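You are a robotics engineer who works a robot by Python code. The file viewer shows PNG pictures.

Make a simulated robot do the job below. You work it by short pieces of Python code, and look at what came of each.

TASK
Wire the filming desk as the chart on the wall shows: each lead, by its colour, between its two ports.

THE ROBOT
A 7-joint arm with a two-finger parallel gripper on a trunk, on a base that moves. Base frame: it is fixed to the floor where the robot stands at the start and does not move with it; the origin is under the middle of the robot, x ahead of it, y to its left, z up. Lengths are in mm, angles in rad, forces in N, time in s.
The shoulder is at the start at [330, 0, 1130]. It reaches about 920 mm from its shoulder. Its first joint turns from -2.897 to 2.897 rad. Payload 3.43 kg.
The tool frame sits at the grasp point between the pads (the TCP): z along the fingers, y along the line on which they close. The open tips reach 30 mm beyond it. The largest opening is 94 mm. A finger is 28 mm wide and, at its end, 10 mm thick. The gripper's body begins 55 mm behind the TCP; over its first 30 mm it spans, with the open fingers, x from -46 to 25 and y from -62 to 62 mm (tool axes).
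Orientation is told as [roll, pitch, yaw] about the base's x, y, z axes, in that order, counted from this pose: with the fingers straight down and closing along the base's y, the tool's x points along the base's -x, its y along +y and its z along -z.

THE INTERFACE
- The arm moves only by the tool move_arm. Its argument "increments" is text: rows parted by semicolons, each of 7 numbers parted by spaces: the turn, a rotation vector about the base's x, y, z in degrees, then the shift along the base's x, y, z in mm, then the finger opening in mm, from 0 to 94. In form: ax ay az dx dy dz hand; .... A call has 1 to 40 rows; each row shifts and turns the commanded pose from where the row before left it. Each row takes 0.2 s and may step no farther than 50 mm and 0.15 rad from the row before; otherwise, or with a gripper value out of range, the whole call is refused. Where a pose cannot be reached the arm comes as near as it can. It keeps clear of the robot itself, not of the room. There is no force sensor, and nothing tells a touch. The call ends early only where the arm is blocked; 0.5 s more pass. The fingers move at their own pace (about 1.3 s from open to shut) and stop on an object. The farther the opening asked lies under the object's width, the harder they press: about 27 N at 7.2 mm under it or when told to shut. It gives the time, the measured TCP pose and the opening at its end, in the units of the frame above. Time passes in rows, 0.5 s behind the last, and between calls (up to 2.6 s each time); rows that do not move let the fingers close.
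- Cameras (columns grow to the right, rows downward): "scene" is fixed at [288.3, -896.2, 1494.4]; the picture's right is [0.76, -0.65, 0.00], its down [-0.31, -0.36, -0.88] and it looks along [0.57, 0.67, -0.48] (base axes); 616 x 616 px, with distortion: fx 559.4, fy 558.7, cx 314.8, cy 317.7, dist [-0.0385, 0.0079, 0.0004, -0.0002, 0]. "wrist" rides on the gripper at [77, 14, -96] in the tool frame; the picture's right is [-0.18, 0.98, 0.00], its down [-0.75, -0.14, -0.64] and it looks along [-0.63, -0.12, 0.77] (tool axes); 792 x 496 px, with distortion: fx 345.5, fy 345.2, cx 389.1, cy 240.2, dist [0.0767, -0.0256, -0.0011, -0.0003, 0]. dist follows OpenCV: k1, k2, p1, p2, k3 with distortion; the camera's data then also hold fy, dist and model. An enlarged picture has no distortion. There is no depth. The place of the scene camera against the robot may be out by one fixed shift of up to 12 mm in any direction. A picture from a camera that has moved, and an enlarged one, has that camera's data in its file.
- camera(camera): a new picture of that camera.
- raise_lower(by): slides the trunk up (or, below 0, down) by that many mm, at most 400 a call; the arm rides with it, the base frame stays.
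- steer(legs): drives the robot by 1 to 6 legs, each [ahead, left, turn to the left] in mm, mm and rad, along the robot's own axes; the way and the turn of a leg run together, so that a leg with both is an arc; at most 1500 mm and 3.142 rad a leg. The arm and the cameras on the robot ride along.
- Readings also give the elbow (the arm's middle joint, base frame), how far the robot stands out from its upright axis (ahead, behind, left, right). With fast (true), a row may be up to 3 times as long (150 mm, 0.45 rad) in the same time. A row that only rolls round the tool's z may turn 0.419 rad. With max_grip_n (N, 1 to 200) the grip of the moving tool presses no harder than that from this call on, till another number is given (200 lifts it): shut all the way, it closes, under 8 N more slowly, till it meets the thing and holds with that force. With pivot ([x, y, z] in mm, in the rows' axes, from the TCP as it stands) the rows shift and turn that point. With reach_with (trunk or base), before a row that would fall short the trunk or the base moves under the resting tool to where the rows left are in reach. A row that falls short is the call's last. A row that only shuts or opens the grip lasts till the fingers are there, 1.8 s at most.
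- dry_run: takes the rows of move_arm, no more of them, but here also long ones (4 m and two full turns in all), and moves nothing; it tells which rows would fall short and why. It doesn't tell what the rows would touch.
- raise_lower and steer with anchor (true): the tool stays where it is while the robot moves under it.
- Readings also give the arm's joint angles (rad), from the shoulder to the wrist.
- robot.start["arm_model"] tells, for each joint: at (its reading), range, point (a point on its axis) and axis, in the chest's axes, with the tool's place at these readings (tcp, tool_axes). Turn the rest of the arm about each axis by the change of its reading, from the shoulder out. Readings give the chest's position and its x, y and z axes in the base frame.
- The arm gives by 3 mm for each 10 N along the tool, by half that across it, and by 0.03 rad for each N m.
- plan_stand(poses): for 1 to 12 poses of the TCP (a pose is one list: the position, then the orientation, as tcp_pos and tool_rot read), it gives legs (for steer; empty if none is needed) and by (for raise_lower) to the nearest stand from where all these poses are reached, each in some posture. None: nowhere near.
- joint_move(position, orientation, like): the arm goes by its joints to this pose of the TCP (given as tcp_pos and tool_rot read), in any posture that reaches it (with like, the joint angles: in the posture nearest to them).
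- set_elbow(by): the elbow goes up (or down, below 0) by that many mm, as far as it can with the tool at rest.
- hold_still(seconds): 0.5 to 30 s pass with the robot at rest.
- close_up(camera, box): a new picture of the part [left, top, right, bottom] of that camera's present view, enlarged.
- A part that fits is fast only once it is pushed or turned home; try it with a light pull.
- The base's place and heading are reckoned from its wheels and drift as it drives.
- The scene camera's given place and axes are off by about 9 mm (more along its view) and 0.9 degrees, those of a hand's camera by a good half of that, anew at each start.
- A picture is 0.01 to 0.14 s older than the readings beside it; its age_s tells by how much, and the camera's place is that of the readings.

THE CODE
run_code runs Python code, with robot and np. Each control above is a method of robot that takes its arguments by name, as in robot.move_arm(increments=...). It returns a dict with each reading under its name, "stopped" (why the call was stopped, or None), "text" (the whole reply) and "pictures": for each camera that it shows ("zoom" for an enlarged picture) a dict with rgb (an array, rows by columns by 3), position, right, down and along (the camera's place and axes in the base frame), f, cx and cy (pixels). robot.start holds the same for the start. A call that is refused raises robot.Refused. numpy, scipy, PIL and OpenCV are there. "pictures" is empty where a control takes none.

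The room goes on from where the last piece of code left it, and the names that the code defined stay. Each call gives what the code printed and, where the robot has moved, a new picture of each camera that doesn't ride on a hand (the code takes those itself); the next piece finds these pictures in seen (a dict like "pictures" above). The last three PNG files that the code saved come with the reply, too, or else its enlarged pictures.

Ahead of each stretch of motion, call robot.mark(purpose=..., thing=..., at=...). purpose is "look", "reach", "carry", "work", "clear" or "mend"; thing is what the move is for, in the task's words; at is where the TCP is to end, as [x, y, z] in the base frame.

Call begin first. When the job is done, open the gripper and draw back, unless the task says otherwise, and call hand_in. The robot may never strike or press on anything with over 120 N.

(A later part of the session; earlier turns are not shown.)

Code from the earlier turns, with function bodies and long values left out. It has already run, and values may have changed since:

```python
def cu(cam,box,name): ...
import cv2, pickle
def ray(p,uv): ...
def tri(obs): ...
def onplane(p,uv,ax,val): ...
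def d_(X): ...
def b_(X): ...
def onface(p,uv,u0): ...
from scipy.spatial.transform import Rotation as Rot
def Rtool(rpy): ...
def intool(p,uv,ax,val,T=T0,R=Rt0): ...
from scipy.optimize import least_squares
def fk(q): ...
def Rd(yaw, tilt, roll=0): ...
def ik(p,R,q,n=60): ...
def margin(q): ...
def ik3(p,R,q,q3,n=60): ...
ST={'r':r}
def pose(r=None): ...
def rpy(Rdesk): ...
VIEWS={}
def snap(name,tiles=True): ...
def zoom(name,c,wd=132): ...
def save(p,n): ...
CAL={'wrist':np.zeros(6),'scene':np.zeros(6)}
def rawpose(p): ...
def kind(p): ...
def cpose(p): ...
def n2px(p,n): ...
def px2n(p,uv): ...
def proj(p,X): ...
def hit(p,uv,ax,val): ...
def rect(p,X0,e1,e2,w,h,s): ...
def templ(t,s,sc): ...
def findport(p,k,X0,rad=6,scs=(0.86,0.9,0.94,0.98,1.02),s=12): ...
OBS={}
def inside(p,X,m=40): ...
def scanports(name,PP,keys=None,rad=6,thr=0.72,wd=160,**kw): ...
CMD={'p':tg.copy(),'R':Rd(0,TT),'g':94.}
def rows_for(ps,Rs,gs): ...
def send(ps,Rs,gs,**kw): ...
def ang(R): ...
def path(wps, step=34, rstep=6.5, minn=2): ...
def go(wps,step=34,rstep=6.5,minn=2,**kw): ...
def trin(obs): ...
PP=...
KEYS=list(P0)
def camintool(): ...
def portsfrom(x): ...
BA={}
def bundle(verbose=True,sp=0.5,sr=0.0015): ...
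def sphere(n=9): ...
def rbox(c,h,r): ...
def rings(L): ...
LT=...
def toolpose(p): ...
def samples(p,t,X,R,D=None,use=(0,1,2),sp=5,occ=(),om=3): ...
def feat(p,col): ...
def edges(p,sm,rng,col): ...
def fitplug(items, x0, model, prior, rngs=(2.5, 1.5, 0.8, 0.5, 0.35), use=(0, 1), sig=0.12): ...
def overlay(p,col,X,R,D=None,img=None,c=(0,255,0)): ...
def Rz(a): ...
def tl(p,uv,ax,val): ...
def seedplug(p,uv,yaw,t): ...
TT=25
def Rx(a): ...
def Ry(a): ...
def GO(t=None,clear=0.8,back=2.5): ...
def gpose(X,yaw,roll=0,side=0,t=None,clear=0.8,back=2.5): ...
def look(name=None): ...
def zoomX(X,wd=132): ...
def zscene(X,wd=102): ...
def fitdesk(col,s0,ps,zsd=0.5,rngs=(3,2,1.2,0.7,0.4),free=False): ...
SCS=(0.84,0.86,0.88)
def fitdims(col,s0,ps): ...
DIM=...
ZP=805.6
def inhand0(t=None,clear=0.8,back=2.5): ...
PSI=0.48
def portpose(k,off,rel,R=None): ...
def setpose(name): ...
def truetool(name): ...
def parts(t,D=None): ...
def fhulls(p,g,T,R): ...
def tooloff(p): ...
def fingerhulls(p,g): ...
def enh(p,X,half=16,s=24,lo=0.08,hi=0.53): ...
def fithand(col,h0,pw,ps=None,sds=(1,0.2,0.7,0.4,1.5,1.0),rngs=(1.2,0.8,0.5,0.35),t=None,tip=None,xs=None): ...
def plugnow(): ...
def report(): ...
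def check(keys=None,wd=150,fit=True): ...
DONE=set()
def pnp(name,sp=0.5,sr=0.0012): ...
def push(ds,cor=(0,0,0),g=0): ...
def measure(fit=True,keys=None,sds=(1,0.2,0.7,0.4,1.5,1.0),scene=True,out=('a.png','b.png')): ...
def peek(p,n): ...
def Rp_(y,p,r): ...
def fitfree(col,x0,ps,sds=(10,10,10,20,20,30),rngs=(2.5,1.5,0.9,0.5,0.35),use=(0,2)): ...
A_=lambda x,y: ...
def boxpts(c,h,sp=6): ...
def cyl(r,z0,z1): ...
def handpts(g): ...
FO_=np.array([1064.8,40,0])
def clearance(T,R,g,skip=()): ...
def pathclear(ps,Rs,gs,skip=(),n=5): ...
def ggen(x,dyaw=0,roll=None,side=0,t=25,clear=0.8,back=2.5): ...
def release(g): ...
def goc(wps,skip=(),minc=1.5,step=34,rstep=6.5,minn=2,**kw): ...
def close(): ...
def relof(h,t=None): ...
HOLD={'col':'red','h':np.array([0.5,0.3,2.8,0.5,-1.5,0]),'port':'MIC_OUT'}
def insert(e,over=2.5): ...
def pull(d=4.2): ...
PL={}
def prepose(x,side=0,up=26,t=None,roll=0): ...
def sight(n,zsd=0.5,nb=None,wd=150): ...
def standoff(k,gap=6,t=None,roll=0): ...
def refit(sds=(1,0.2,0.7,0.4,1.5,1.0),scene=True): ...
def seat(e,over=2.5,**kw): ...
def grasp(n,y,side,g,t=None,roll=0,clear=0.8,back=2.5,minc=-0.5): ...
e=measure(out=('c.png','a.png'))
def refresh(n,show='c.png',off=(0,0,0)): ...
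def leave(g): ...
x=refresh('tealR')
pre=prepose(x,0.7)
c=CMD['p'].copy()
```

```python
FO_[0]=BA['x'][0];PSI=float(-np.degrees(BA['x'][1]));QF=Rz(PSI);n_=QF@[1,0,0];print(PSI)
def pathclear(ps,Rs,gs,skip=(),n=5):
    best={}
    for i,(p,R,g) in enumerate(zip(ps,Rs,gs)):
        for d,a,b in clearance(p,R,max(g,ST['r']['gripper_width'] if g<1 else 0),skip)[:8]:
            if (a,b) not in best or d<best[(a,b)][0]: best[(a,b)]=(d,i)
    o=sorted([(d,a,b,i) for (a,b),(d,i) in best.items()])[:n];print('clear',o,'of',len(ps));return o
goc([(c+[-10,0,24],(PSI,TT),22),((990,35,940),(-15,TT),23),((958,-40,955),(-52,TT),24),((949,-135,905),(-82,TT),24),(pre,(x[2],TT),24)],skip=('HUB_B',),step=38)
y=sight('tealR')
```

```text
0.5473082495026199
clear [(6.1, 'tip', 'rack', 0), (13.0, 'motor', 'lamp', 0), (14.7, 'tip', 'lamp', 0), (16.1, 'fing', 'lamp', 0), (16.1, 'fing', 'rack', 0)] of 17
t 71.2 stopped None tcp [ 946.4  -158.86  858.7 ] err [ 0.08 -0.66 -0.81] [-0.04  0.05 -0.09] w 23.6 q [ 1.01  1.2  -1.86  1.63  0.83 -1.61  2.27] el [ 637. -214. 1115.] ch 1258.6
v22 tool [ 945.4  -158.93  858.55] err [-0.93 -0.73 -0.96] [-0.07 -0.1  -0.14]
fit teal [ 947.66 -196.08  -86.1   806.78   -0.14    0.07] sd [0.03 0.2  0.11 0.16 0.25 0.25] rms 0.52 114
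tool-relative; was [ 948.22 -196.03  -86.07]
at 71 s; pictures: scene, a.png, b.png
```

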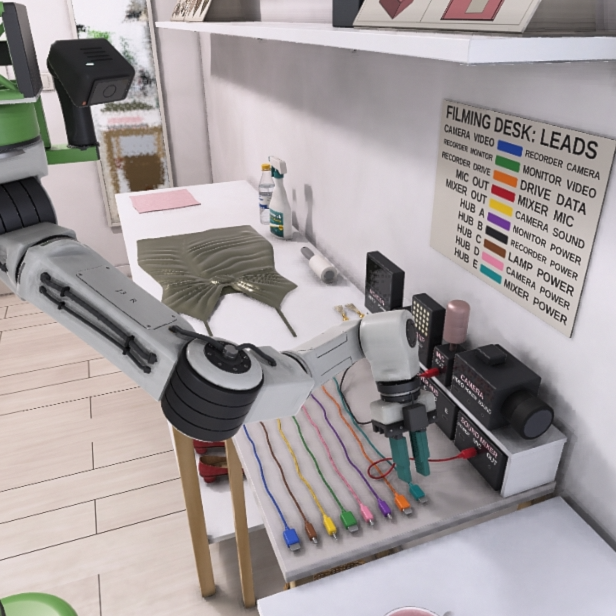

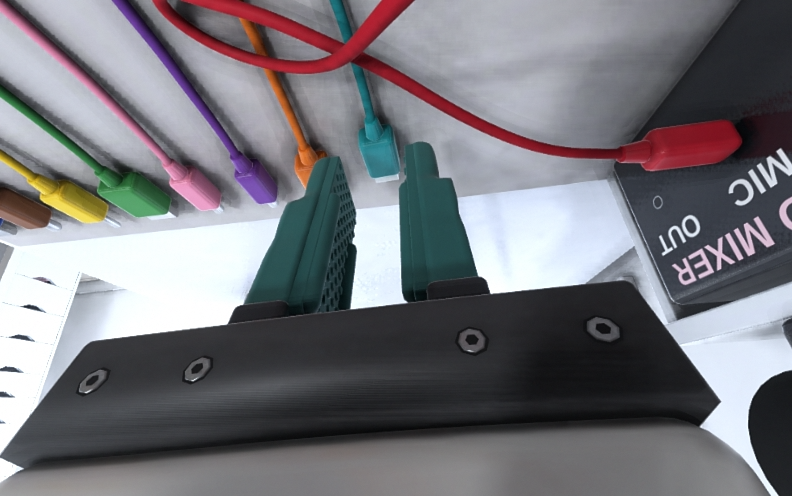

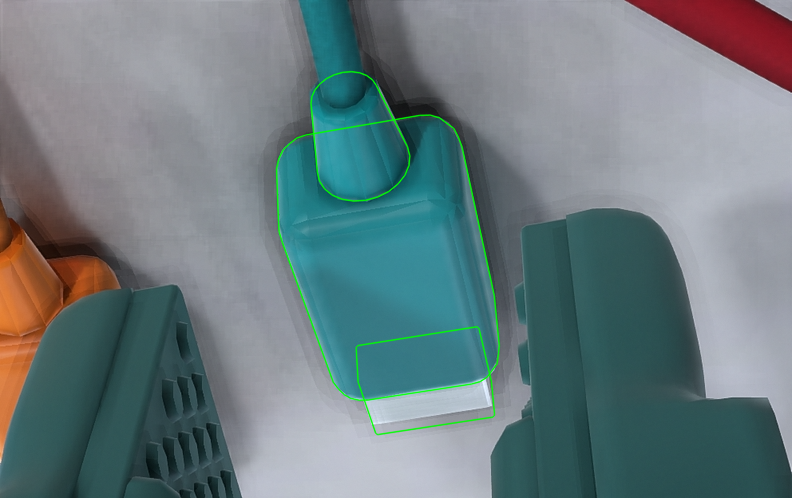

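```python
DIM['u'][4]=8;DIM['h'][4]=8
y[3]-=0.5;y[1]-=0.2
grasp('tealR',y,0.7,24,back=3.0)
assert 13.5<ST['r']['gripper_width']<16.5
G=standoff('MIX_POWER');c=CMD['p'].copy()
robot.mark(purpose='carry',thing='teal lead to MIXER POWER',at=list(b_(G)))
goc([(c+[-2,-2,18],(-87,TT),0),((900,-180,856),(-90,TT),0),((855,-168,862),(-85,TT),0),((858,-150,895),(-62,TT),0)],minc=-0.5,step=28)
look();save(VIEWS[ST['v']]['full'],'a.png');s1=cu('scene',[290,330,510,550],'b.png')
```

```text
clear [(2.4, 'tip', 'desk', 3), (26.3, 'fing', 'desk', 3), (58.8, 'fing', 'MIX_MIC_r', 2), (58.9, 'cam', 'MIC_OUT_r', 1), (62.8, 'rail', 'MIX_MIC_r', 3)] of 4
t 72.3 stopped None tcp [ 947.85 -167.79  833.4 ] err [ 0.49 -0.58 -1.74] [ 0.01  0.16 -0.17] w 23.6 q [ 1.01  1.17 -1.88  1.57  0.8  -1.56  2.25] el [ 635. -211. 1108.] ch 1258.7
t 73.1 stopped None tcp [ 948.11 -166.11  833.7 ] err [ 0.75  1.1  -1.44] [ 0.01  0.16 -0.17] w 15.0 q [ 1.01  1.17 -1.88  1.57  0.81 -1.56  2.25] el [ 635. -211. 1108.] ch 1258.7
clear [(13.9, 'tip', 'desk', 0), (37.7, 'fing', 'desk', 0), (58.6, 'cam', 'MIC_OUT_r', 0), (64.1, 'fing', 'MIX_MIC_r', 0), (65.9, 'cam', 'MIC_OUT', 0)] of 10
t 75.6 stopped None tcp [ 857.03 -150.15  893.8 ] err [-0.97 -0.15 -1.2 ] [-0.04 -0.14  0.15] w 15.0 q [ 1.31  1.31 -2.02  2.12  0.71 -1.54  2.06] el [ 552. -275. 1145.] ch 1258.2
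v23 tool [ 858.58 -149.67  894.29] err [ 0.58  0.33 -0.71] [0.04 0.1  0.01]
at 76 s; pictures: scene, a.png, b.png
```

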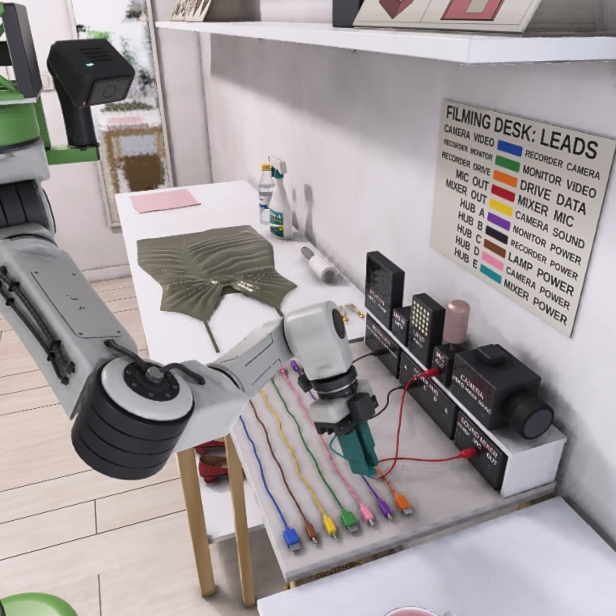

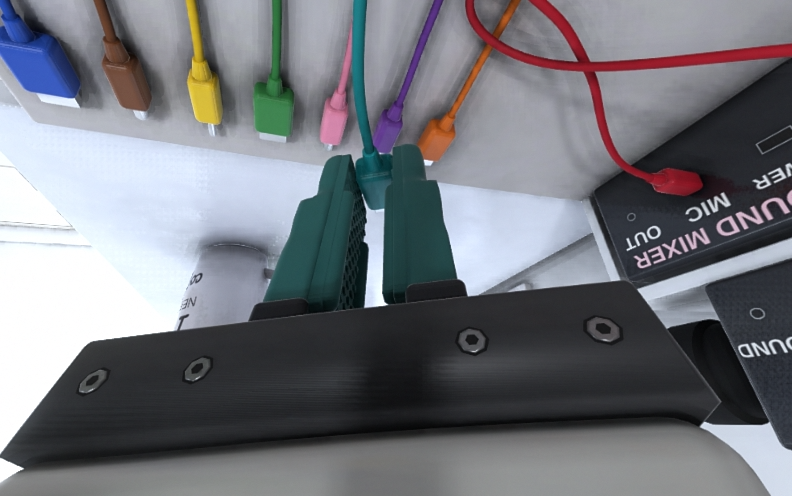

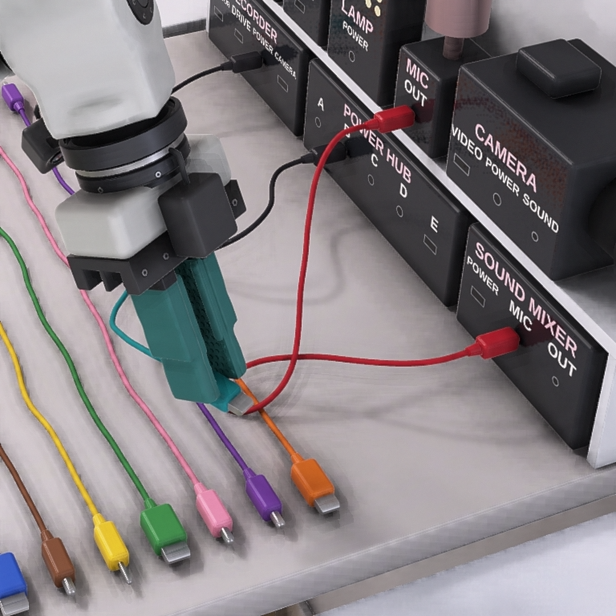

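```python
HUE={'red':(350,12),'orange':(26,9),'yellow':(50,9),'green':(128,22),'teal':(183,12),'blue':(222,14),'purple':(272,16),'pink':(337,12),'brown':(18,10)}
def cmask(p,col,dil=1):
    h=cv2.cvtColor(p['rgb'].astype(np.float32)/255,cv2.COLOR_RGB2HSV);H,Sa,Va=h[...,0],h[...,1],h[...,2]
    if col=='black': m=(Va<0.3)&(Sa<0.35)
    else:
        c,wd=HUE[col];m=(np.abs((H-c+180)%360-180)<wd)&(Va>0.15)
        m&={'pink':(Sa>0.22)&(Sa<0.58),'red':Sa>0.6,'brown':(Sa>0.35)&(Va<0.62),'orange':(Sa>0.55)&(Va>0.5)}.get(col,Sa>0.42)
    return cv2.dilate(m.astype(np.uint8),np.ones((2*dil+1,)*2,np.uint8)) if dil else m.astype(np.uint8)
def carve(col,ps,lo=(800,-260,800),hi=(1035,300,935),st=2.5,need=None):
    g=np.stack(np.meshgrid(*[np.arange(lo[i],hi[i],st) for i in range(3)],indexing='ij'),-1).reshape(-1,3);cnt=np.zeros(len(g))
    for j,p in enumerate(ps):
        m=cmask(p,col,2 if kind(p)=='wrist' else 1);uv=np.round(proj(p,g)).astype(int);H,Wd=m.shape
        C,Rc=cpose(p);Y=(g-C)@Rc
        ok=(uv[:,0]>=0)&(uv[:,0]<Wd)&(uv[:,1]>=0)&(uv[:,1]<H)&(Y[:,2]>10)&(np.hypot(Y[:,0],Y[:,1])<1.6*Y[:,2]);v=np.zeros(len(g),bool);v[ok]=m[uv[ok,1],uv[ok,0]]>0
        if j==0: g=g[v];cnt=cnt[v]
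        else: cnt+=v
    return g[cnt>=(need or len(ps)-1)]
def thin(P,d=14):
    out=[];P=P.copy()
    while len(P):
        i=P[:,0].argmax();m=np.linalg.norm(P-P[i],axis=1)<d;out.append(P[m].mean(0));P=P[~m]
    return np.array(out).round()
P=carve('red',[s1,VIEWS['v23']['full'],VIEWS['v22']['full'],VIEWS['v17']['full']],need=1);print(thin(P).tolist())
```

```text
code57:13: RuntimeWarning: invalid value encountered in cast
  m=cmask(p,col,2 if kind(p)=='wrist' else 1);uv=np.round(proj(p,g)).astype(int);H,Wd=m.shape
[[1027.0, -162.0, 837.0], [1013.0, -160.0, 835.0], [1010.0, -121.0, 801.0], [1000.0, -155.0, 833.0], [997.0, -121.0, 805.0], [989.0, -149.0, 831.0], [984.0, -121.0, 811.0], [978.0, -142.0, 830.0], [970.0, -135.0, 828.0], [969.0, -120.0, 817.0], [970.0, -74.0, 900.0], [962.0, -84.0, 859.0], [961.0, -129.0, 828.0], [963.0, -85.0, 885.0], [956.0, -119.0, 821.0], [958.0, -93.0, 869.0], [955.0, -95.0, 851.0], [945.0, -119.0, 826.0], [948.0, -108.0, 839.0], [949.0, -106.0, 851.0], [947.0, -111.0, 889.0], [942.0, -118.0, 845.0], [941.0, -119.0, 866.0], [941.0, -118.0, 878.0], [937.0, -118.0, 818.0], [934.0, -118.0, 803.0], [928.0, -118.0, 827.0], [927.0, -127.0, 812.0], [922.0, -109.0, 820.0], [922.0, -125.0, 803.0], [913.0, -131.0, 807.0], [914.0, -117.0, 829.0], [915.0, -108.0, 818.0], [905.0, -129.0, 802.0]]
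at 76 s; pictures: none, as the robot has not moved
```

```python
goc([((915,-137,902),(-26,TT),0),((985,-126,890),(-2,TT),0),(G+[-8,0,4],(PSI,TT),0),(G,(PSI,TT),0)])
e=measure()
```

```text
clear [(16.2, 'tip', 'MIX_MIC', 12), (17.0, 'tip', 'rack', 12), (18.7, 'tip', 'MIX_MIC_r', 12), (23.9, 'motor', 'camera', 12), (26.0, 'fing', 'MIX_MIC', 12)] of 13
t 78.6 stopped None tcp [1024.31 -123.58  865.9 ] err [-0.16 -0.43  0.02] [ 0.05  0.02 -0.15] w 15.0 q [ 1.02  1.44 -2.08  1.62  1.01 -0.76  0.92] el [ 646. -240. 1195.] ch 1258.3
v24 tool [1024.1  -123.84  865.64] err [-0.37 -0.68 -0.25] [-0.1  -0.02  0.12]
v24 HUB_E 0.93 0.88 [ 0.   -0.79 -0.59] 
v24 MIX_OUT 0.92 0.84 [ 0.   -1.27 -0.72] 
v24 HUB_D 0.93 0.86 [ 0.   -0.69 -0.55] 
v24 HUB_C 0.76 0.86 [ 0.   -0.62 -0.53] NO
pnp 3 [0.43 0.78 0.29] [-0.02 -0.03  0.06] res 1.56
hand teal [ 0.77 -0.11 -0.48 -0.52 -0.03 -0.33] sd [0.05 0.04 0.05 0.1  0.12 0.43] rms 0.71 116
plug front [-13.62  -0.1   -0.59] tip [-5.62 -0.18 -0.59] yaw,pitch,roll [-0.57 -0.03 -0.22]
at 79 s; pictures: scene, b.png, a.png
```

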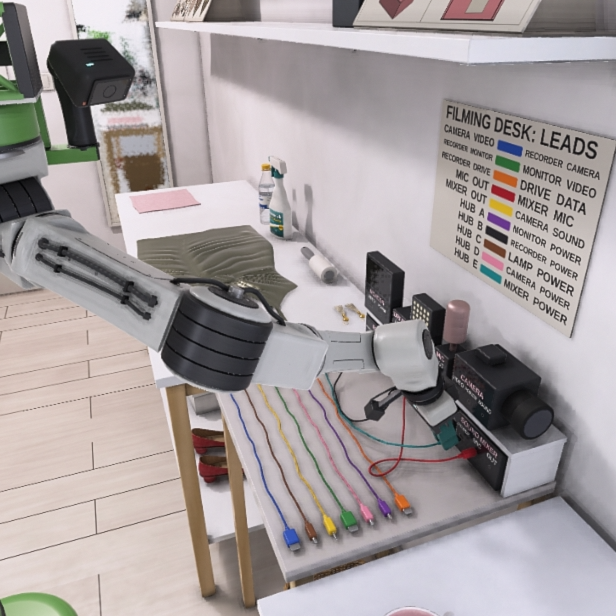

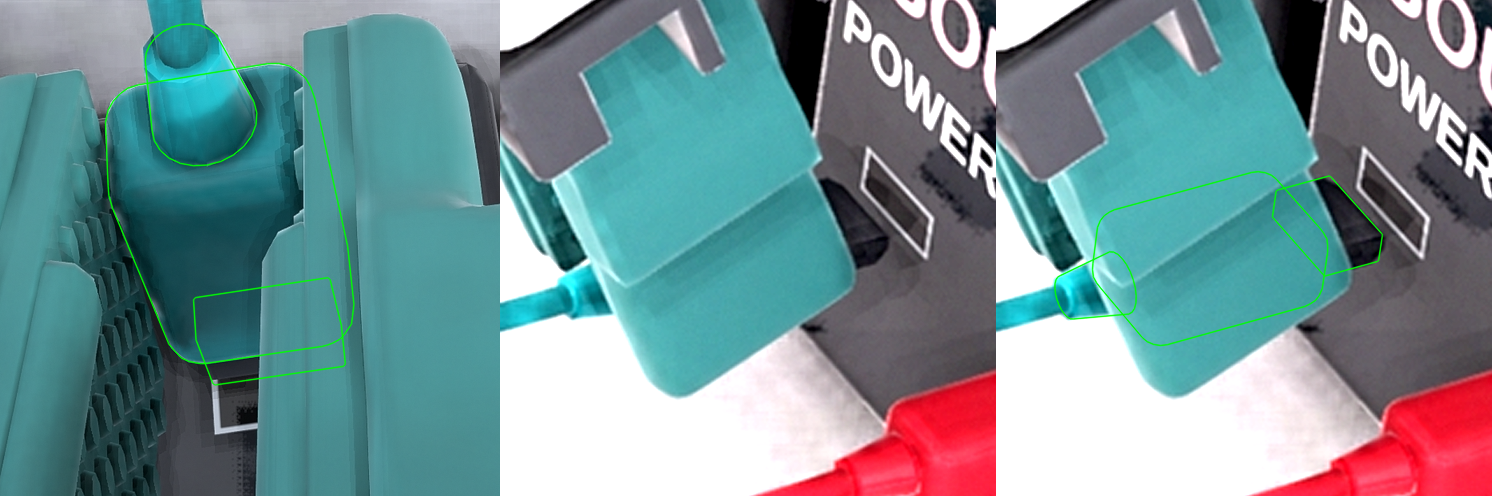

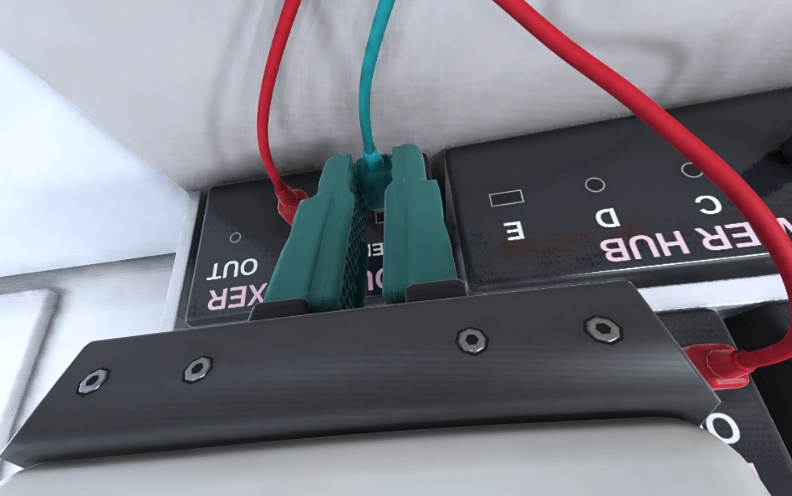

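```python
def defl(): return float((CMD['p']-tooloff(VIEWS[ST['v']]['full'])[0])@n_)
def seat(e,over=3.8,**kw):
    insert(e,over)
    e=measure(out=('c.png','a.png'),**kw);print('deflection %.1f'%defl())
    if abs(e[0][0])<0.5: e=test(**kw)
    return e
def test(**kw):
    pull(defl()+1.2);e=measure(out=('c.png','b.png'),**kw);print('deflection %.1f'%defl())
    if abs(e[0][0])<0.5: DONE.add(HOLD['port']);print('HELD',HOLD['port'])
    return e
e=seat(e)
```

```text
t 80.3 stopped None tcp [1038.93 -124.47  867.  ] err [-2.96 -1.64  0.53] [0.2  0.48 0.04] w 15.0 q [ 0.98  1.44 -2.06  1.55  1.07 -0.76  0.87] el [ 659. -226. 1191.] ch 1258.5
v25 tool [1038.12 -122.75  866.86] err [-3.77  0.08  0.39] [-0.   -0.58  0.14]
v25 HUB_E 0.94 0.88 [ 0.    0.46 -0.29] 
v25 MIX_OUT 0.91 0.84 [ 0.   -0.16 -0.34] 
v25 HUB_D 0.92 0.86 [ 0.    0.63 -0.28] 
v25 HUB_C 0.92 0.86 [ 0.    0.8  -0.29] 
pnp 4 [ 0.58 -0.28 -0.1 ] [-0.01 -0.01  0.  ] res 1.16
hand teal [ 0.47  0.02 -0.12 -0.29 -0.64  0.25] sd [0.07 0.06 0.08 0.15 0.16 0.56] rms 0.43 114
plug front [-0.07 -0.12  0.29] tip [ 7.93 -0.16  0.3 ] yaw,pitch,roll [-0.29 -0.06  0.38]
deflection 3.2
t 80.9 stopped None tcp [1038.68 -124.35  866.7 ] err [ 1.17 -1.48  0.23] [-0.05  0.08 -0.25] w 15.0 q [ 0.98  1.44 -2.06  1.56  1.04 -0.76  0.88] el [ 656. -231. 1191.] ch 1258.3
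v26 tool [1038.39 -123.21  867.15] err [ 0.88 -0.33  0.68] [-0.29  0.04  0.12]
v26 HUB_E 0.92 0.86 [ 0.   -0.35  0.75] 
v26 MIX_OUT 0.91 0.84 [ 0.   -0.67  0.35] 
v26 HUB_D 0.92 0.86 [ 0.   -0.42  0.87] 
v26 HUB_C 0.92 0.86 [ 0.   -0.57  0.97] 
pnp 4 [ 0.14  0.04 -0.66] [-0.05  0.02  0.17] res 2.50
hand teal [ 0.51 -0.01 -0.22 -0.36 -0.44  0.1 ] sd [0.07 0.06 0.09 0.15 0.17 0.59] rms 0.48 112
plug front [ 0.11 -0.13  0.17] tip [ 8.11 -0.2   0.23] yaw,pitch,roll [-0.48 -0.45  0.17]
deflection -1.1
HELD MIX_POWER
at 81 s; pictures: scene, a.png, b.png, c.png
```

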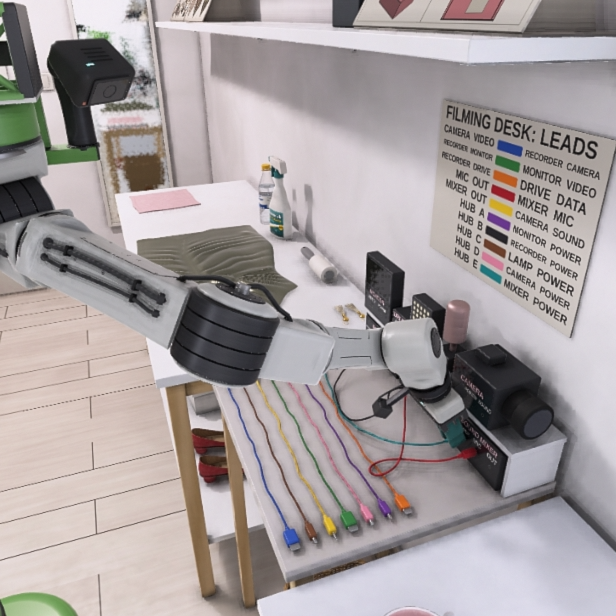

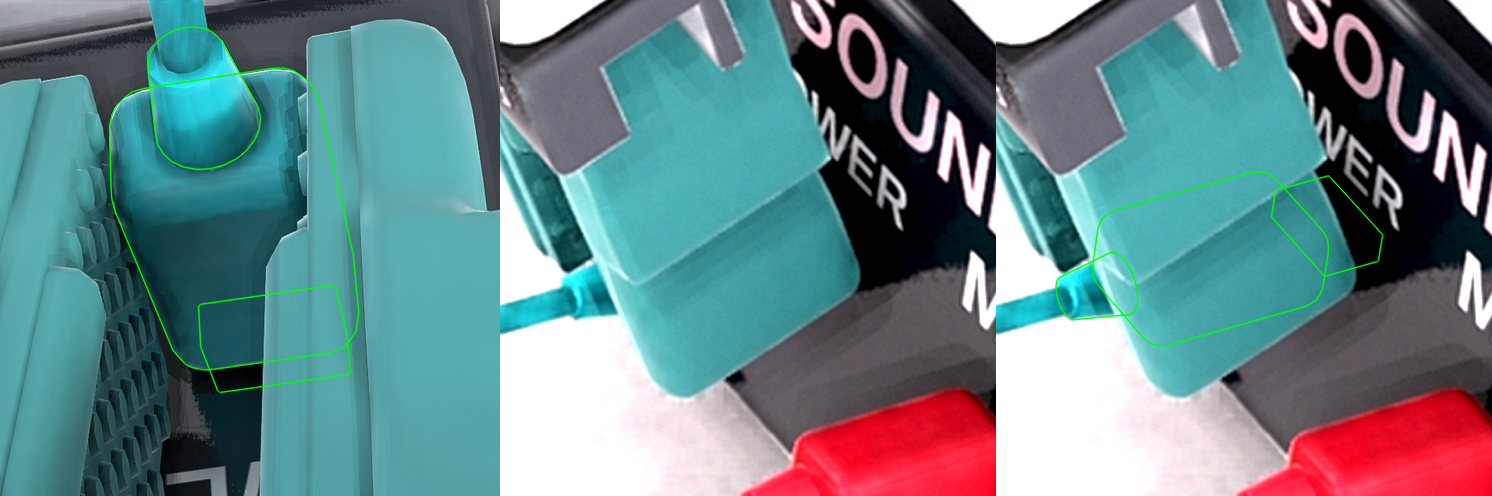

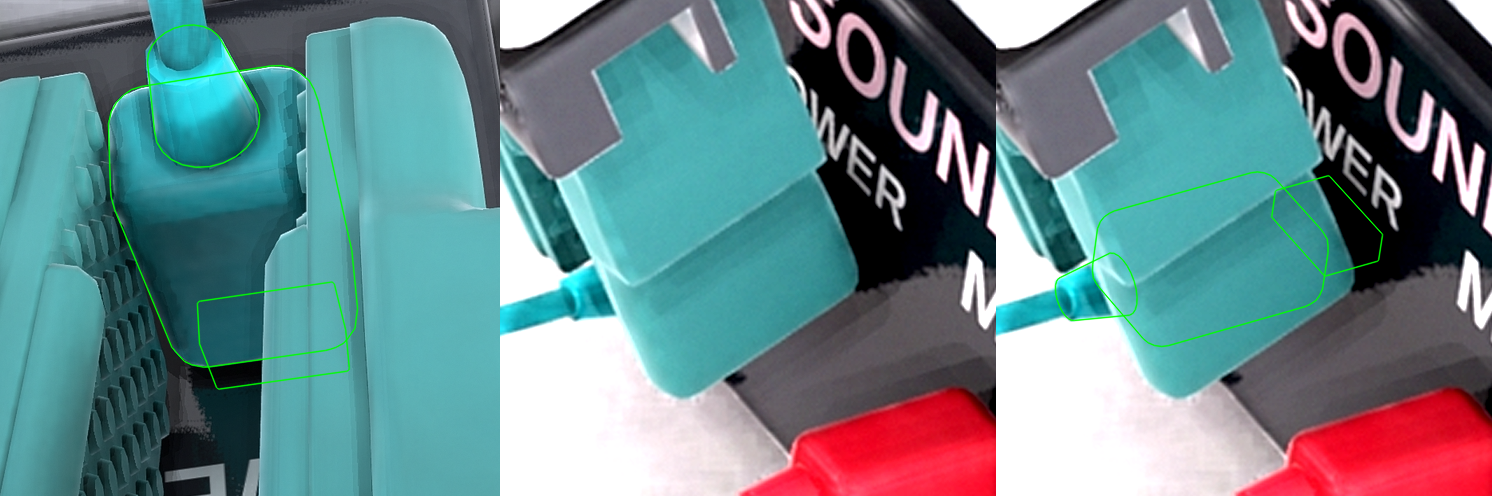

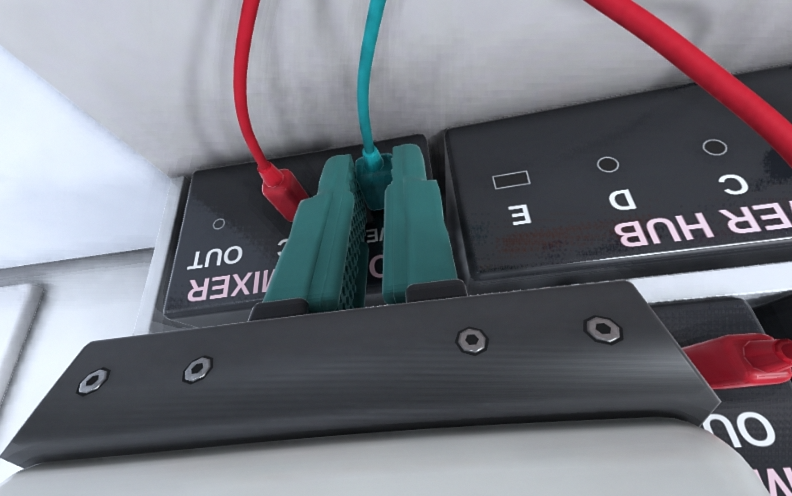

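```python
bundle(verbose=False,sp=0.6,sr=0.0012);print(BA['x'][:5].round(4).tolist(),BA['Ct'],np.degrees(CAL['wrist'][3:]))
for v in BA['ps']:
    if v!='S': setpose(v)
FO_[0]=BA['x'][0];PSI=float(-np.degrees(BA['x'][1]));QF=Rz(PSI);n_=QF@[1,0,0];EV=QF@[0,1,0]
LAB={}
cand={'L_'+k:(PP[k]+[0,0,15.5],(12,12) if k.startswith('HUB') else (26,10)) for k in KEYS}
ims=[]
for n,(X,(wd,hg)) in cand.items():
    best=[]
    for vn,v in VIEWS.items():
        if vn=='S' or vn not in BA['ps']: continue
        for p in v['z']:
            cs=[X+EV*a*wd/2+[0,0,b*hg/2] for a in(-1,1) for b in(-1,1)]
            if not all(inside(p,c,3) for c in cs):continue
            im=rect(p,X,-EV,(0,0,-1),wd,hg,10);hs=cv2.cvtColor(im,cv2.COLOR_RGB2HSV)
            if ((hs[...,1]>110)&(hs[...,2]>70)).mean()>0.004:continue
            g=im.min(2);br=(g>150).mean()
            if br<0.06 or br>0.5:continue
            uv=proj(p,np.array(cs));ar=cv2.contourArea(uv[[0,1,3,2]].astype(np.float32))/wd/hg;best.append((ar,vn,im))
    best.sort(key=lambda b:-b[0])
    if best:
        LAB[n]=dict(X=X,size=(wd,hg),im=best[0][2]);t=np.zeros((130,270,3),np.uint8);im=best[0][2];t[:im.shape[0],:im.shape[1]]=im;cv2.putText(t,n[2:]+' '+best[0][1]+' %d'%len(best),(2,126),0,0.45,(0,255,0));ims.append(t)
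    else: print('none',n)
while len(ims)%4: ims.append(np.zeros_like(ims[0]))
save(np.vstack([np.hstack(ims[i:i+4]) for i in range(0,len(ims),4)]),'a.png')
```

```text
[1065.4447, -0.0087, 838.0703, 917.0669, -0.0003] [ 70.14  17.66 -94.67] [ 0.27 -0.02 -0.49]
at 81 s; pictures: a.png
```

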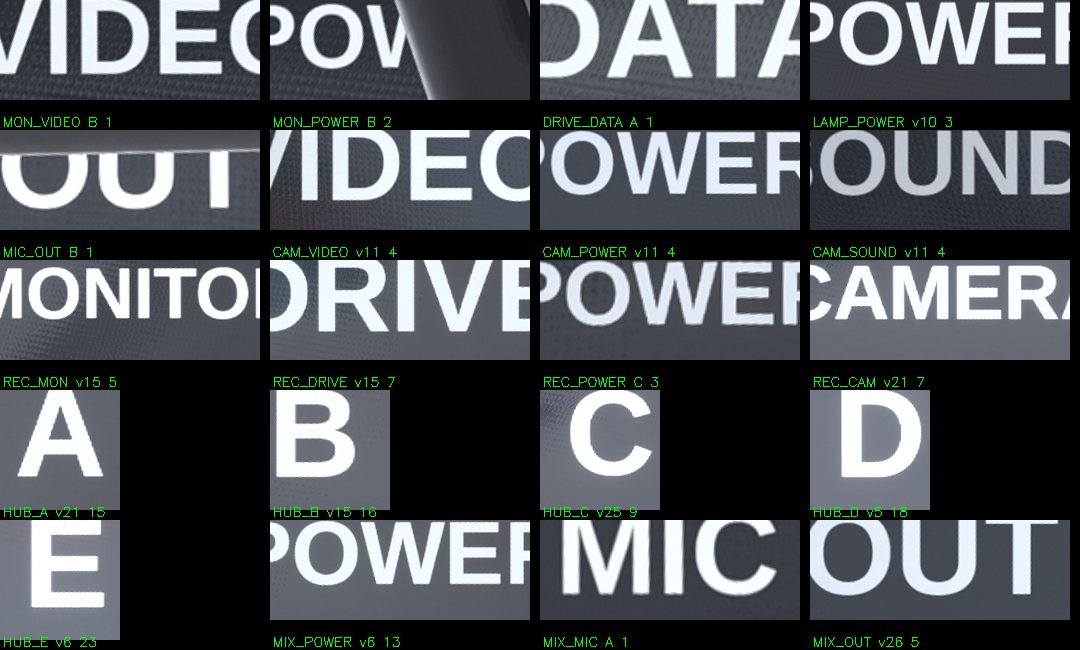

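```python
def prep(im):
    g=im.astype(np.float32).min(2) if False else im.astype(np.float32).mean(2)
    return cv2.GaussianBlur(g,(0,0),1.2)
def findlab(p,n,rad=3):
    L=LAB[n];wd,hg=L['size'];X=L['X'];g=prep(rect(p,X,-EV,(0,0,-1),wd+2*rad,hg+2*rad,10));T=prep(L['im'])
    m=cv2.matchTemplate(g,T,cv2.TM_CCOEFF_NORMED);m[~np.isfinite(m)]=0;j,i=np.unravel_index(m.argmax(),m.shape)
    if not(0<i<m.shape[1]-1 and 0<j<m.shape[0]-1): return 0,X,None
    dx=0.5*(m[j,i-1]-m[j,i+1])/(m[j,i-1]-2*m[j,i]+m[j,i+1]-1e-9);dy=0.5*(m[j-1,i]-m[j+1,i])/(m[j-1,i]-2*m[j,i]+m[j+1,i]-1e-9)
    Xn=X-EV*((i+dx)/10-rad)-np.array([0,0,(j+dy)/10-rad]);return m[j,i],Xn,px2n(p,proj(p,Xn))
def labpics(X,wd,hg,m=0):
    cs=[X+EV*a*(wd/2+m)+[0,0,b*(hg/2+m)] for a in(-1,1) for b in(-1,1)]
    return [(vn,p) for vn,v in VIEWS.items() if vn in BA['ps'] for p in v['z'] if all(inside(p,c,2) for c in cs)]
def buildlabs(du):
    out={}
    for k in KEYS:
        n='L_'+k;X=PP[k]+n_*du+[0,0,16.5];wd,hg=(11,12) if k.startswith('HUB') else (22,10);best=[]
        for vn,p in labpics(X,wd,hg):
            if vn=='S' and k not in('MON_POWER','MIC_OUT'):continue
            if vn=='B' and k in('MON_POWER','MIC_OUT'):continue
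            im=rect(p,X,-EV,(0,0,-1),wd,hg,10);hs=cv2.cvtColor(im,cv2.COLOR_RGB2HSV);br=(im.min(2)>150).mean()
            if ((hs[...,1]>110)&(hs[...,2]>70)).mean()>0.004 or not 0.06<br<0.55:continue
            C=cpose(p)[0];d=X-C;best.append((abs(d[1])/d[0]+np.linalg.norm(d)/300,vn,im))
        best.sort(key=lambda b:b[0])
        if best: out[n]=dict(X=X,size=(wd,hg),im=best[0][2],src=best[0][1])
    return out
LAB=buildlabs(1.2)
for n,L in LAB.items():
    ob=[];vs=set()
    for vn,p in labpics(L['X'],*L['size'],m=1):
        if vn in vs: continue
        sc,Xn,nn=findlab(p,n)
        if sc>0.88: ob.append((p,nn));vs.add(vn)
    if len(ob)>=2:
        X,res=trin(ob);print(n,L['src'],len(ob),X-L['X'],res.max().round(2),sorted(vs)[:6])
    else: print(n,L['src'],len(ob))
```

```text
L_MON_VIDEO B 2 [ 0.13  0.09 -0.05] 0.03 ['B', 'S']
L_MON_POWER S 1
L_DRIVE_DATA A 2 [ 0.11  0.11 -0.01] 0.04 ['A', 'S']
L_LAMP_POWER v9 2 [0.01 0.02 0.03] 0.04 ['S', 'v9']
L_MIC_OUT S 1
L_CAM_VIDEO v11 3 [ 0.15 -0.12 -0.1 ] 0.01 ['A', 'S', 'v10']
L_CAM_POWER A 4 [ 0.15 -0.01 -0.04] 0.02 ['A', 'S', 'v10', 'v9']
L_CAM_SOUND A 4 [ 0.15 -0.04 -0.03] 0.03 ['A', 'S', 'v10', 'v9']
L_REC_MON v13 2 [-0.29 -0.32  0.12] 0.0 ['B', 'C']
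L_REC_DRIVE v14 4 [ 0.16 -0.01 -0.08] 0.03 ['B', 'C', 'S', 'v13']
L_REC_POWER C 4 [ 0.13  0.05 -0.07] 0.04 ['A', 'B', 'C', 'S']
L_REC_CAM v18 4 [ 0.11  0.07 -0.02] 0.06 ['A', 'S', 'v18', 'v9']
L_HUB_A v20 10 [ 0.14  0.04 -0.08] 0.1 ['A', 'B', 'S', 'v10', 'v11', 'v13']
L_HUB_B C 10 [ 0.14 -0.02 -0.06] 0.03 ['A', 'B', 'C', 'S', 'v10', 'v11']
L_HUB_C v11 9 [ 0.12  0.01 -0.12] 0.03 ['B', 'C', 'S', 'v10', 'v11', 'v13']
L_HUB_D v11 9 [ 0.13 -0.02 -0.12] 0.03 ['B', 'S', 'v10', 'v11', 'v18', 'v20']
L_HUB_E v25 12 [ 0.12  0.03 -0.07] 0.02 ['A', 'B', 'S', 'v10', 'v11', 'v18']
L_MIX_POWER v5 10 [ 0.16 -0.01 -0.08] 0.06 ['A', 'S', 'v10', 'v11', 'v18', 'v19']
L_MIX_MIC A 2 [ 0.12 -0.01 -0.07] 0.0 ['A', 'S']
L_MIX_OUT v24 6 [ 0.14 -0.09 -0.05] 0.02 ['A', 'B', 'S', 'v24', 'v25', 'v26']
at 81 s; pictures: none, as the robot has not moved
```

```python
LAB=buildlabs(1.33);OBSL={}
def visible(name,X,m=6):
    p=VIEWS[name]['full'];uv=proj(p,X);C,Rc=cpose(p)
    if (X-C)@Rc[:,2]<30 or not(14<uv[0]<778 and 10<uv[1]<346-0.11*uv[0]+(60 if uv[0]>700 else 0)):return False
    T,R=tooloff(p);return not any(cv2.pointPolygonTest(o,tuple(map(float,uv)),True)>-m for o in fhulls(p,ST['r']['gripper_width'],T,R))
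def scanlabs(name,k,nmax=6):
    v=VIEWS[name];got=[]
    for n in sorted(LAB,key=lambda n:np.linalg.norm(LAB[n]['X']-PP[k])):
        L=LAB[n];X=L['X'];wd,hg=L['size'];cs=[X+EV*a*(wd/2+1)+[0,0,b*(hg/2+1)] for a in(-1,1) for b in(-1,1)]
        if abs(X[1]-PP[k][1])>190 or not all(visible(name,c,0) for c in cs):continue
        ps=[p for p in v['z'] if all(inside(p,c,8) for c in cs)];p=ps[-1] if ps else zoom(name,proj(v['full'],X),160)
        sc,Xn,nn=findlab(p,n)
        if sc>0.88: OBSL[(name,n)]=nn;got.append(n[2:])
        if len(got)>=nmax:break
    return got
def pnp(name,sp=0.7,sr=0.0015):
    it=[(PP[k],o) for (v,k),o in OBS.items() if v==name]+[(LAB[k]['X'],o) for (v,k),o in OBSL.items() if v==name]
    p=VIEWS[name]['full'];p.pop('pose',None);C,Rc=cpose(p);Xs=np.array([i[0] for i in it]).reshape(-1,3);ns=np.array([i[1] for i in it]).reshape(-1,2)
    def f(x):
        Y=(Xs-C-x[:3])@(Rot.from_rotvec(x[3:]).as_matrix()@Rc)
        return np.r_[((Y[:,:2]/Y[:,2:]-ns)/0.0003).ravel(),x[:3]/sp,x[3:]/sr]
    s=least_squares(f,np.zeros(6),x_scale='jac',loss='soft_l1',f_scale=2);x=s.x
    for q in [p]+VIEWS[name]['z']: q['pose']=(C+x[:3],Rot.from_rotvec(x[3:]).as_matrix()@Rc)
    print('pnp',len(it),x[:3],np.degrees(x[3:]),'res %.2f'%np.abs(s.fun).max())
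import io,contextlib
def measure(fit=True,keys=None,sds=(1,0.2,0.7,0.4,1.5,1.0),scene=True,out=('a.png','b.png')):
    name,keys=check(keys)
    with contextlib.redirect_stdout(io.StringIO()): o=scanports(name,PP,keys=keys[:7],rad=3,scs=SCS,thr=0.84)
    print('rims',list(o),'labels',scanlabs(name,HOLD['port']))
    X,B=plugnow();pz=zoomX(X+[-10,0,0],150);pnp(name);sz=zscene(X);col=HOLD['col'];ST['pz']=pz;ST['sz']=sz
    if fit:
        h,rel,im=fithand(col,HOLD['h'],pz,enh(sz,X+[-8,0,0],40,5) if scene else None,sds=sds,t=HOLD.get('t'));HOLD['rel']=rel;HOLD['hl']=h
    X,B=plugnow();im=overlay(pz,col,X,B)
    q=enh(sz,X+[-8,0,0],31,8);save(np.hstack([im[:496,150:650],q['rgb'],overlay(q,col,X,B)]),out[1]);save(VIEWS[name]['full'],out[0])
    return report()
c=CMD['p'].copy()
leave(24)
robot.mark(purpose='reach',thing='teal lead, left plug',at=list(b_((944,220,834))))
goc([(c+[-10,0,24],(PSI,TT),24),((985,-95,950),(8,TT),24),((948,20,955),(45,TT),24),((942,165,890),(88,TT),24)],skip=('MIX_POWER',),step=38)
look();save(VIEWS[ST['v']]['full'],'a.png')
```

```text
t 81.9 stopped None tcp [1038.2 -122.4  866.2] err [-0.3   0.47 -0.27] [ 0.05 -0.15 -0.2 ] w 23.4 q [ 0.98  1.43 -2.06  1.56  1.04 -0.76  0.88] el [ 657. -229. 1190.] ch 1258.4
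clear [(8.2, 'tip', 'rack', 0), (12.9, 'tip', 'MIX_MIC', 0), (15.1, 'motor', 'camera', 0), (15.1, 'tip', 'MIX_MIC_r', 0), (17.0, 'tip', 'camera', 0)] of 17
t 85.7 stopped None tcp [942.1  164.04 888.4 ] err [ 0.1  -0.96 -1.6 ] [-0.07  0.05 -0.16] w 23.4 q [ 0.68  1.53 -2.03  1.8   1.64 -0.74 -0.5 ] el [ 732. -151. 1229.] ch 1261.6
v27 tool [943.35 166.49 888.33] err [ 1.35  1.49 -1.67] [-0.29 -0.09  0.06]
at 86 s; pictures: scene, a.png
```

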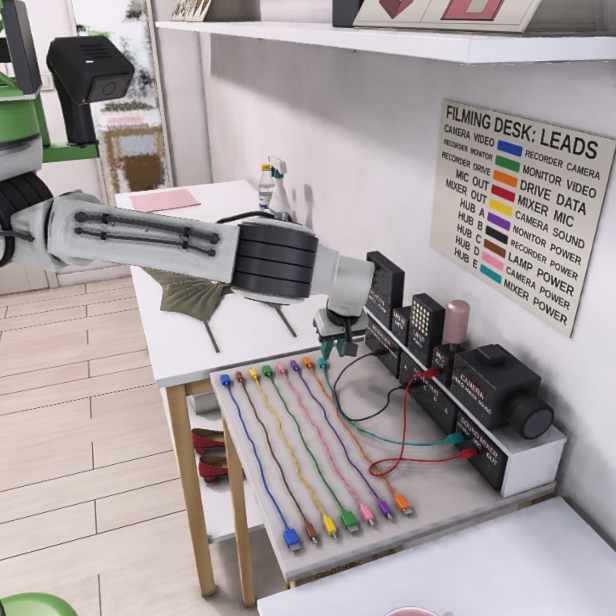

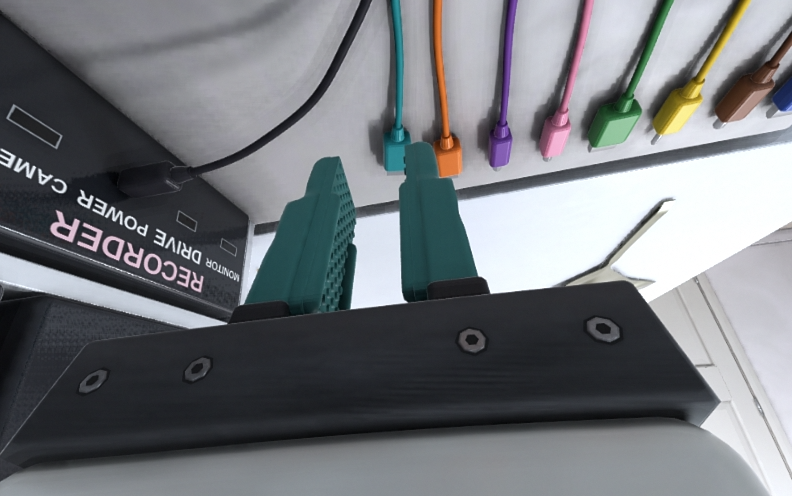

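```python
def locate(n,uv,yaw,wd=150,scene=True):
    f=VIEWS[ST['v']]['full'];col=n[:-1];s0=seedplug(f,uv,yaw,LT[col]);pz=zoom(ST['v'],uv,wd)
    x,ims=fitdesk(col,s0,[pz],zsd=0.4);PL[n]=x[:3]-np.r_[0,0,0];return x,ims[0]
ZP=805.9
x,im=locate('tealL',(397,151),90);x2,im2=locate('orangeL',(448,156),90)
save(im,'c.png')
x=PL['tealL'];pre=prepose(x,-2)
print(x,x2)
goc([(pre,(x[2],TT),23.5)],step=24)
y=sight('tealL')
```

```text
fit teal [943.87 241.51  77.63 806.09  -0.16  -0.06] sd [0.07 0.32 0.13 0.29 0.28 0.26] rms 0.51 83
fit orange [910.82 257.32  90.44 805.66  -0.25   0.05] sd [0.06 0.34 0.13 0.26 0.25 0.25] rms 0.60 106
[943.87 241.51  77.63] [910.82 257.32  90.44 805.66  -0.25   0.05]
clear [(27.1, 'tip', 'desk', 3), (50.9, 'fing', 'desk', 3), (63.5, 'tip', 'tableL', 3), (68.5, 'tip', 'REC_POWER_r', 0), (69.3, 'fing', 'REC_POWER_r', 2)] of 4
t 87.0 stopped None tcp [939.46 204.67 858.2 ] err [ 1.75  0.58 -1.61] [-0.07  0.28 -0.01] w 23.4 q [ 0.6   1.5  -2.11  1.82  1.4  -0.64 -0.09] el [ 748. -126. 1214.] ch 1258.6
v28 tool [937.67 204.66 860.18] err [-0.03  0.57  0.38] [ 0.05 -0.18  0.32]
fit teal [942.47 240.85  77.77 807.2   -0.06   0.18] sd [0.08 0.2  0.13 0.19 0.26 0.25] rms 0.59 98
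tool-relative; was [943.87 241.51  77.63]
at 87 s; pictures: scene, c.png, a.png, b.png
```

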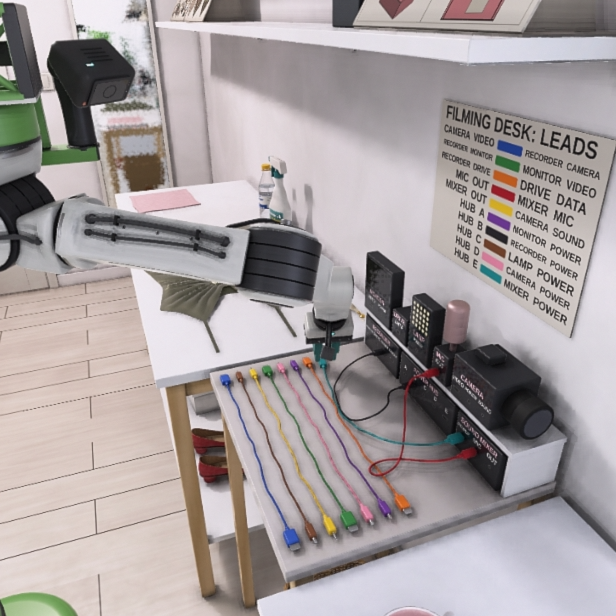

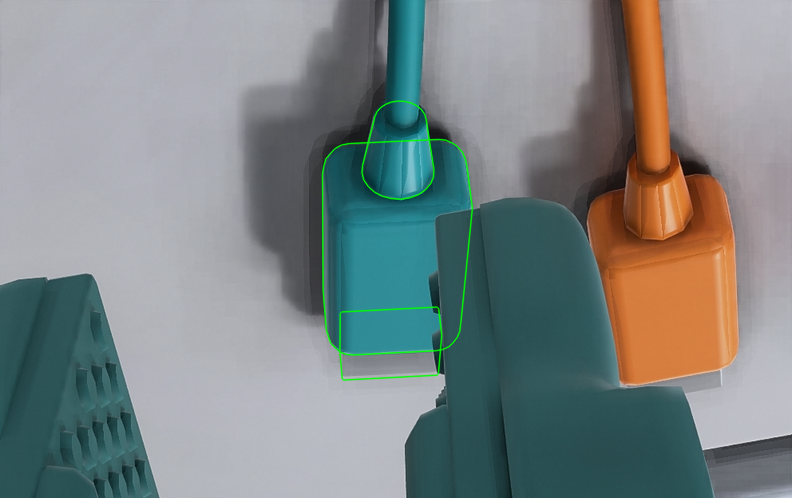

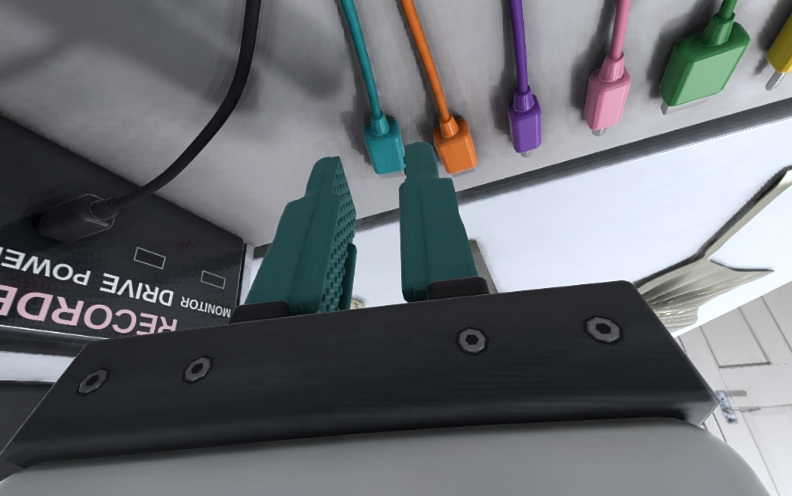

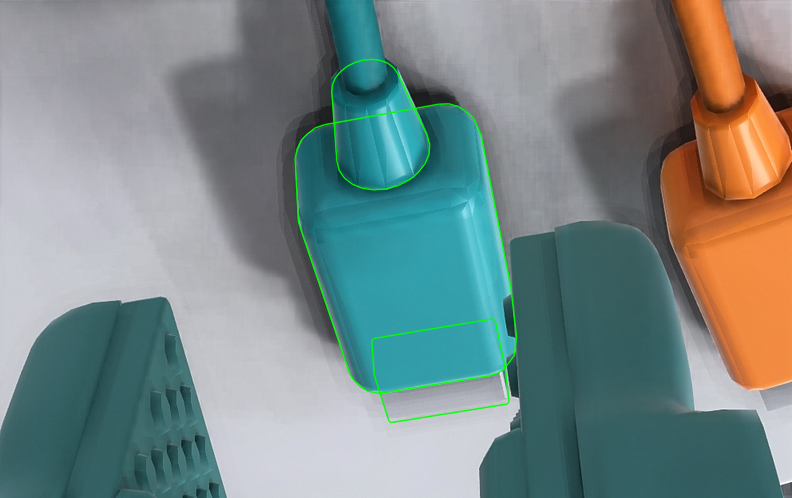

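```python
y[3]-=0.4;y[1]+=0.3
grasp('tealL',y,-2.2,23.3,back=2.5)
assert 13.5<ST['r']['gripper_width']<16.5
G=standoff('HUB_E');c=CMD['p'].copy()
print(clearance(G+n_*14,Rd(PSI,TT),15)[:4])
robot.mark(purpose='carry',thing='teal lead to HUB E',at=list(b_(G)))
goc([(c+[-1,-4,26],(76,TT),0),((915,150,905),(52,TT),0),((900,40,935),(18,TT),0),((935,-52,950),(PSI,TT),0),((1003,-68,943),(PSI,TT),0),(G+[-4,0,32],(PSI,TT),0),(G,(PSI,TT),0)],minc=-0.5)
e=measure();s1=cu('scene',[300,330,520,550],'c.png')
```

```text
clear [(1.6, 'tip', 'desk', 3), (25.5, 'fing', 'desk', 3), (48.6, 'tip', 'tableL', 3), (63.3, 'fing', 'tableL', 3), (65.9, 'rail', 'REC_POWER_r', 3)] of 4
t 88.0 stopped None tcp [940.41 211.9  833.4 ] err [ 1.66 -0.98 -0.93] [-0.18  0.36 -0.07] w 23.4 q [ 0.57  1.45 -2.13  1.76  1.36 -0.62 -0.09] el [ 749. -114. 1195.] ch 1258.6
t 89.0 stopped None tcp [940.5  211.93 833.2 ] err [ 1.75 -0.95 -1.13] [-0.18  0.36 -0.07] w 14.8 q [ 0.57  1.45 -2.13  1.76  1.36 -0.62 -0.09] el [ 749. -114. 1195.] ch 1258.6
[(2.4, 'tip', 'rack'), (3.3, 'rail', 'MIC_OUT_r'), (3.8, 'rail', 'MIC_OUT'), (9.3, 'motor', 'camera')]
clear [(10.4, 'rail', 'MIC_OUT_r', 18), (12.1, 'fing', 'MIC_OUT', 16), (12.1, 'fing', 'MIC_OUT_r', 16), (14.9, 'tip', 'desk', 0), (15.6, 'tip', 'MIC_OUT', 15)] of 19
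t 93.2 stopped None tcp [1026.21  -69.37  865.2 ] err [ 1.59 -1.18 -0.61] [ 0.31  0.08 -0.09] w 14.8 q [ 0.98  1.34 -1.98  1.66  0.9  -0.91  0.97] el [ 649. -222. 1164.] ch 1260.5
v29 tool [1026.42  -69.85  866.53] err [ 1.8  -1.66  0.71] [-0.15 -0.06  0.25]
rims ['HUB_C', 'MIX_OUT', 'HUB_A'] labels ['HUB_D', 'HUB_C', 'MIX_MIC', 'HUB_B', 'MIX_OUT']
pnp 8 [-0.92  0.33 -0.89] [0.01 0.02 0.03] res 1.32
hand teal [-0.52  0.06  0.44  0.06 -0.53  0.32] sd [0.05 0.04 0.06 0.11 0.12 0.47] rms 0.68 105
plug front [-13.7   -1.36  -0.01] tip [-5.71 -1.37  0.05] yaw,pitch,roll [-0.06 -0.45  0.57]
at 93 s; pictures: scene, b.png, a.png, c.png
```

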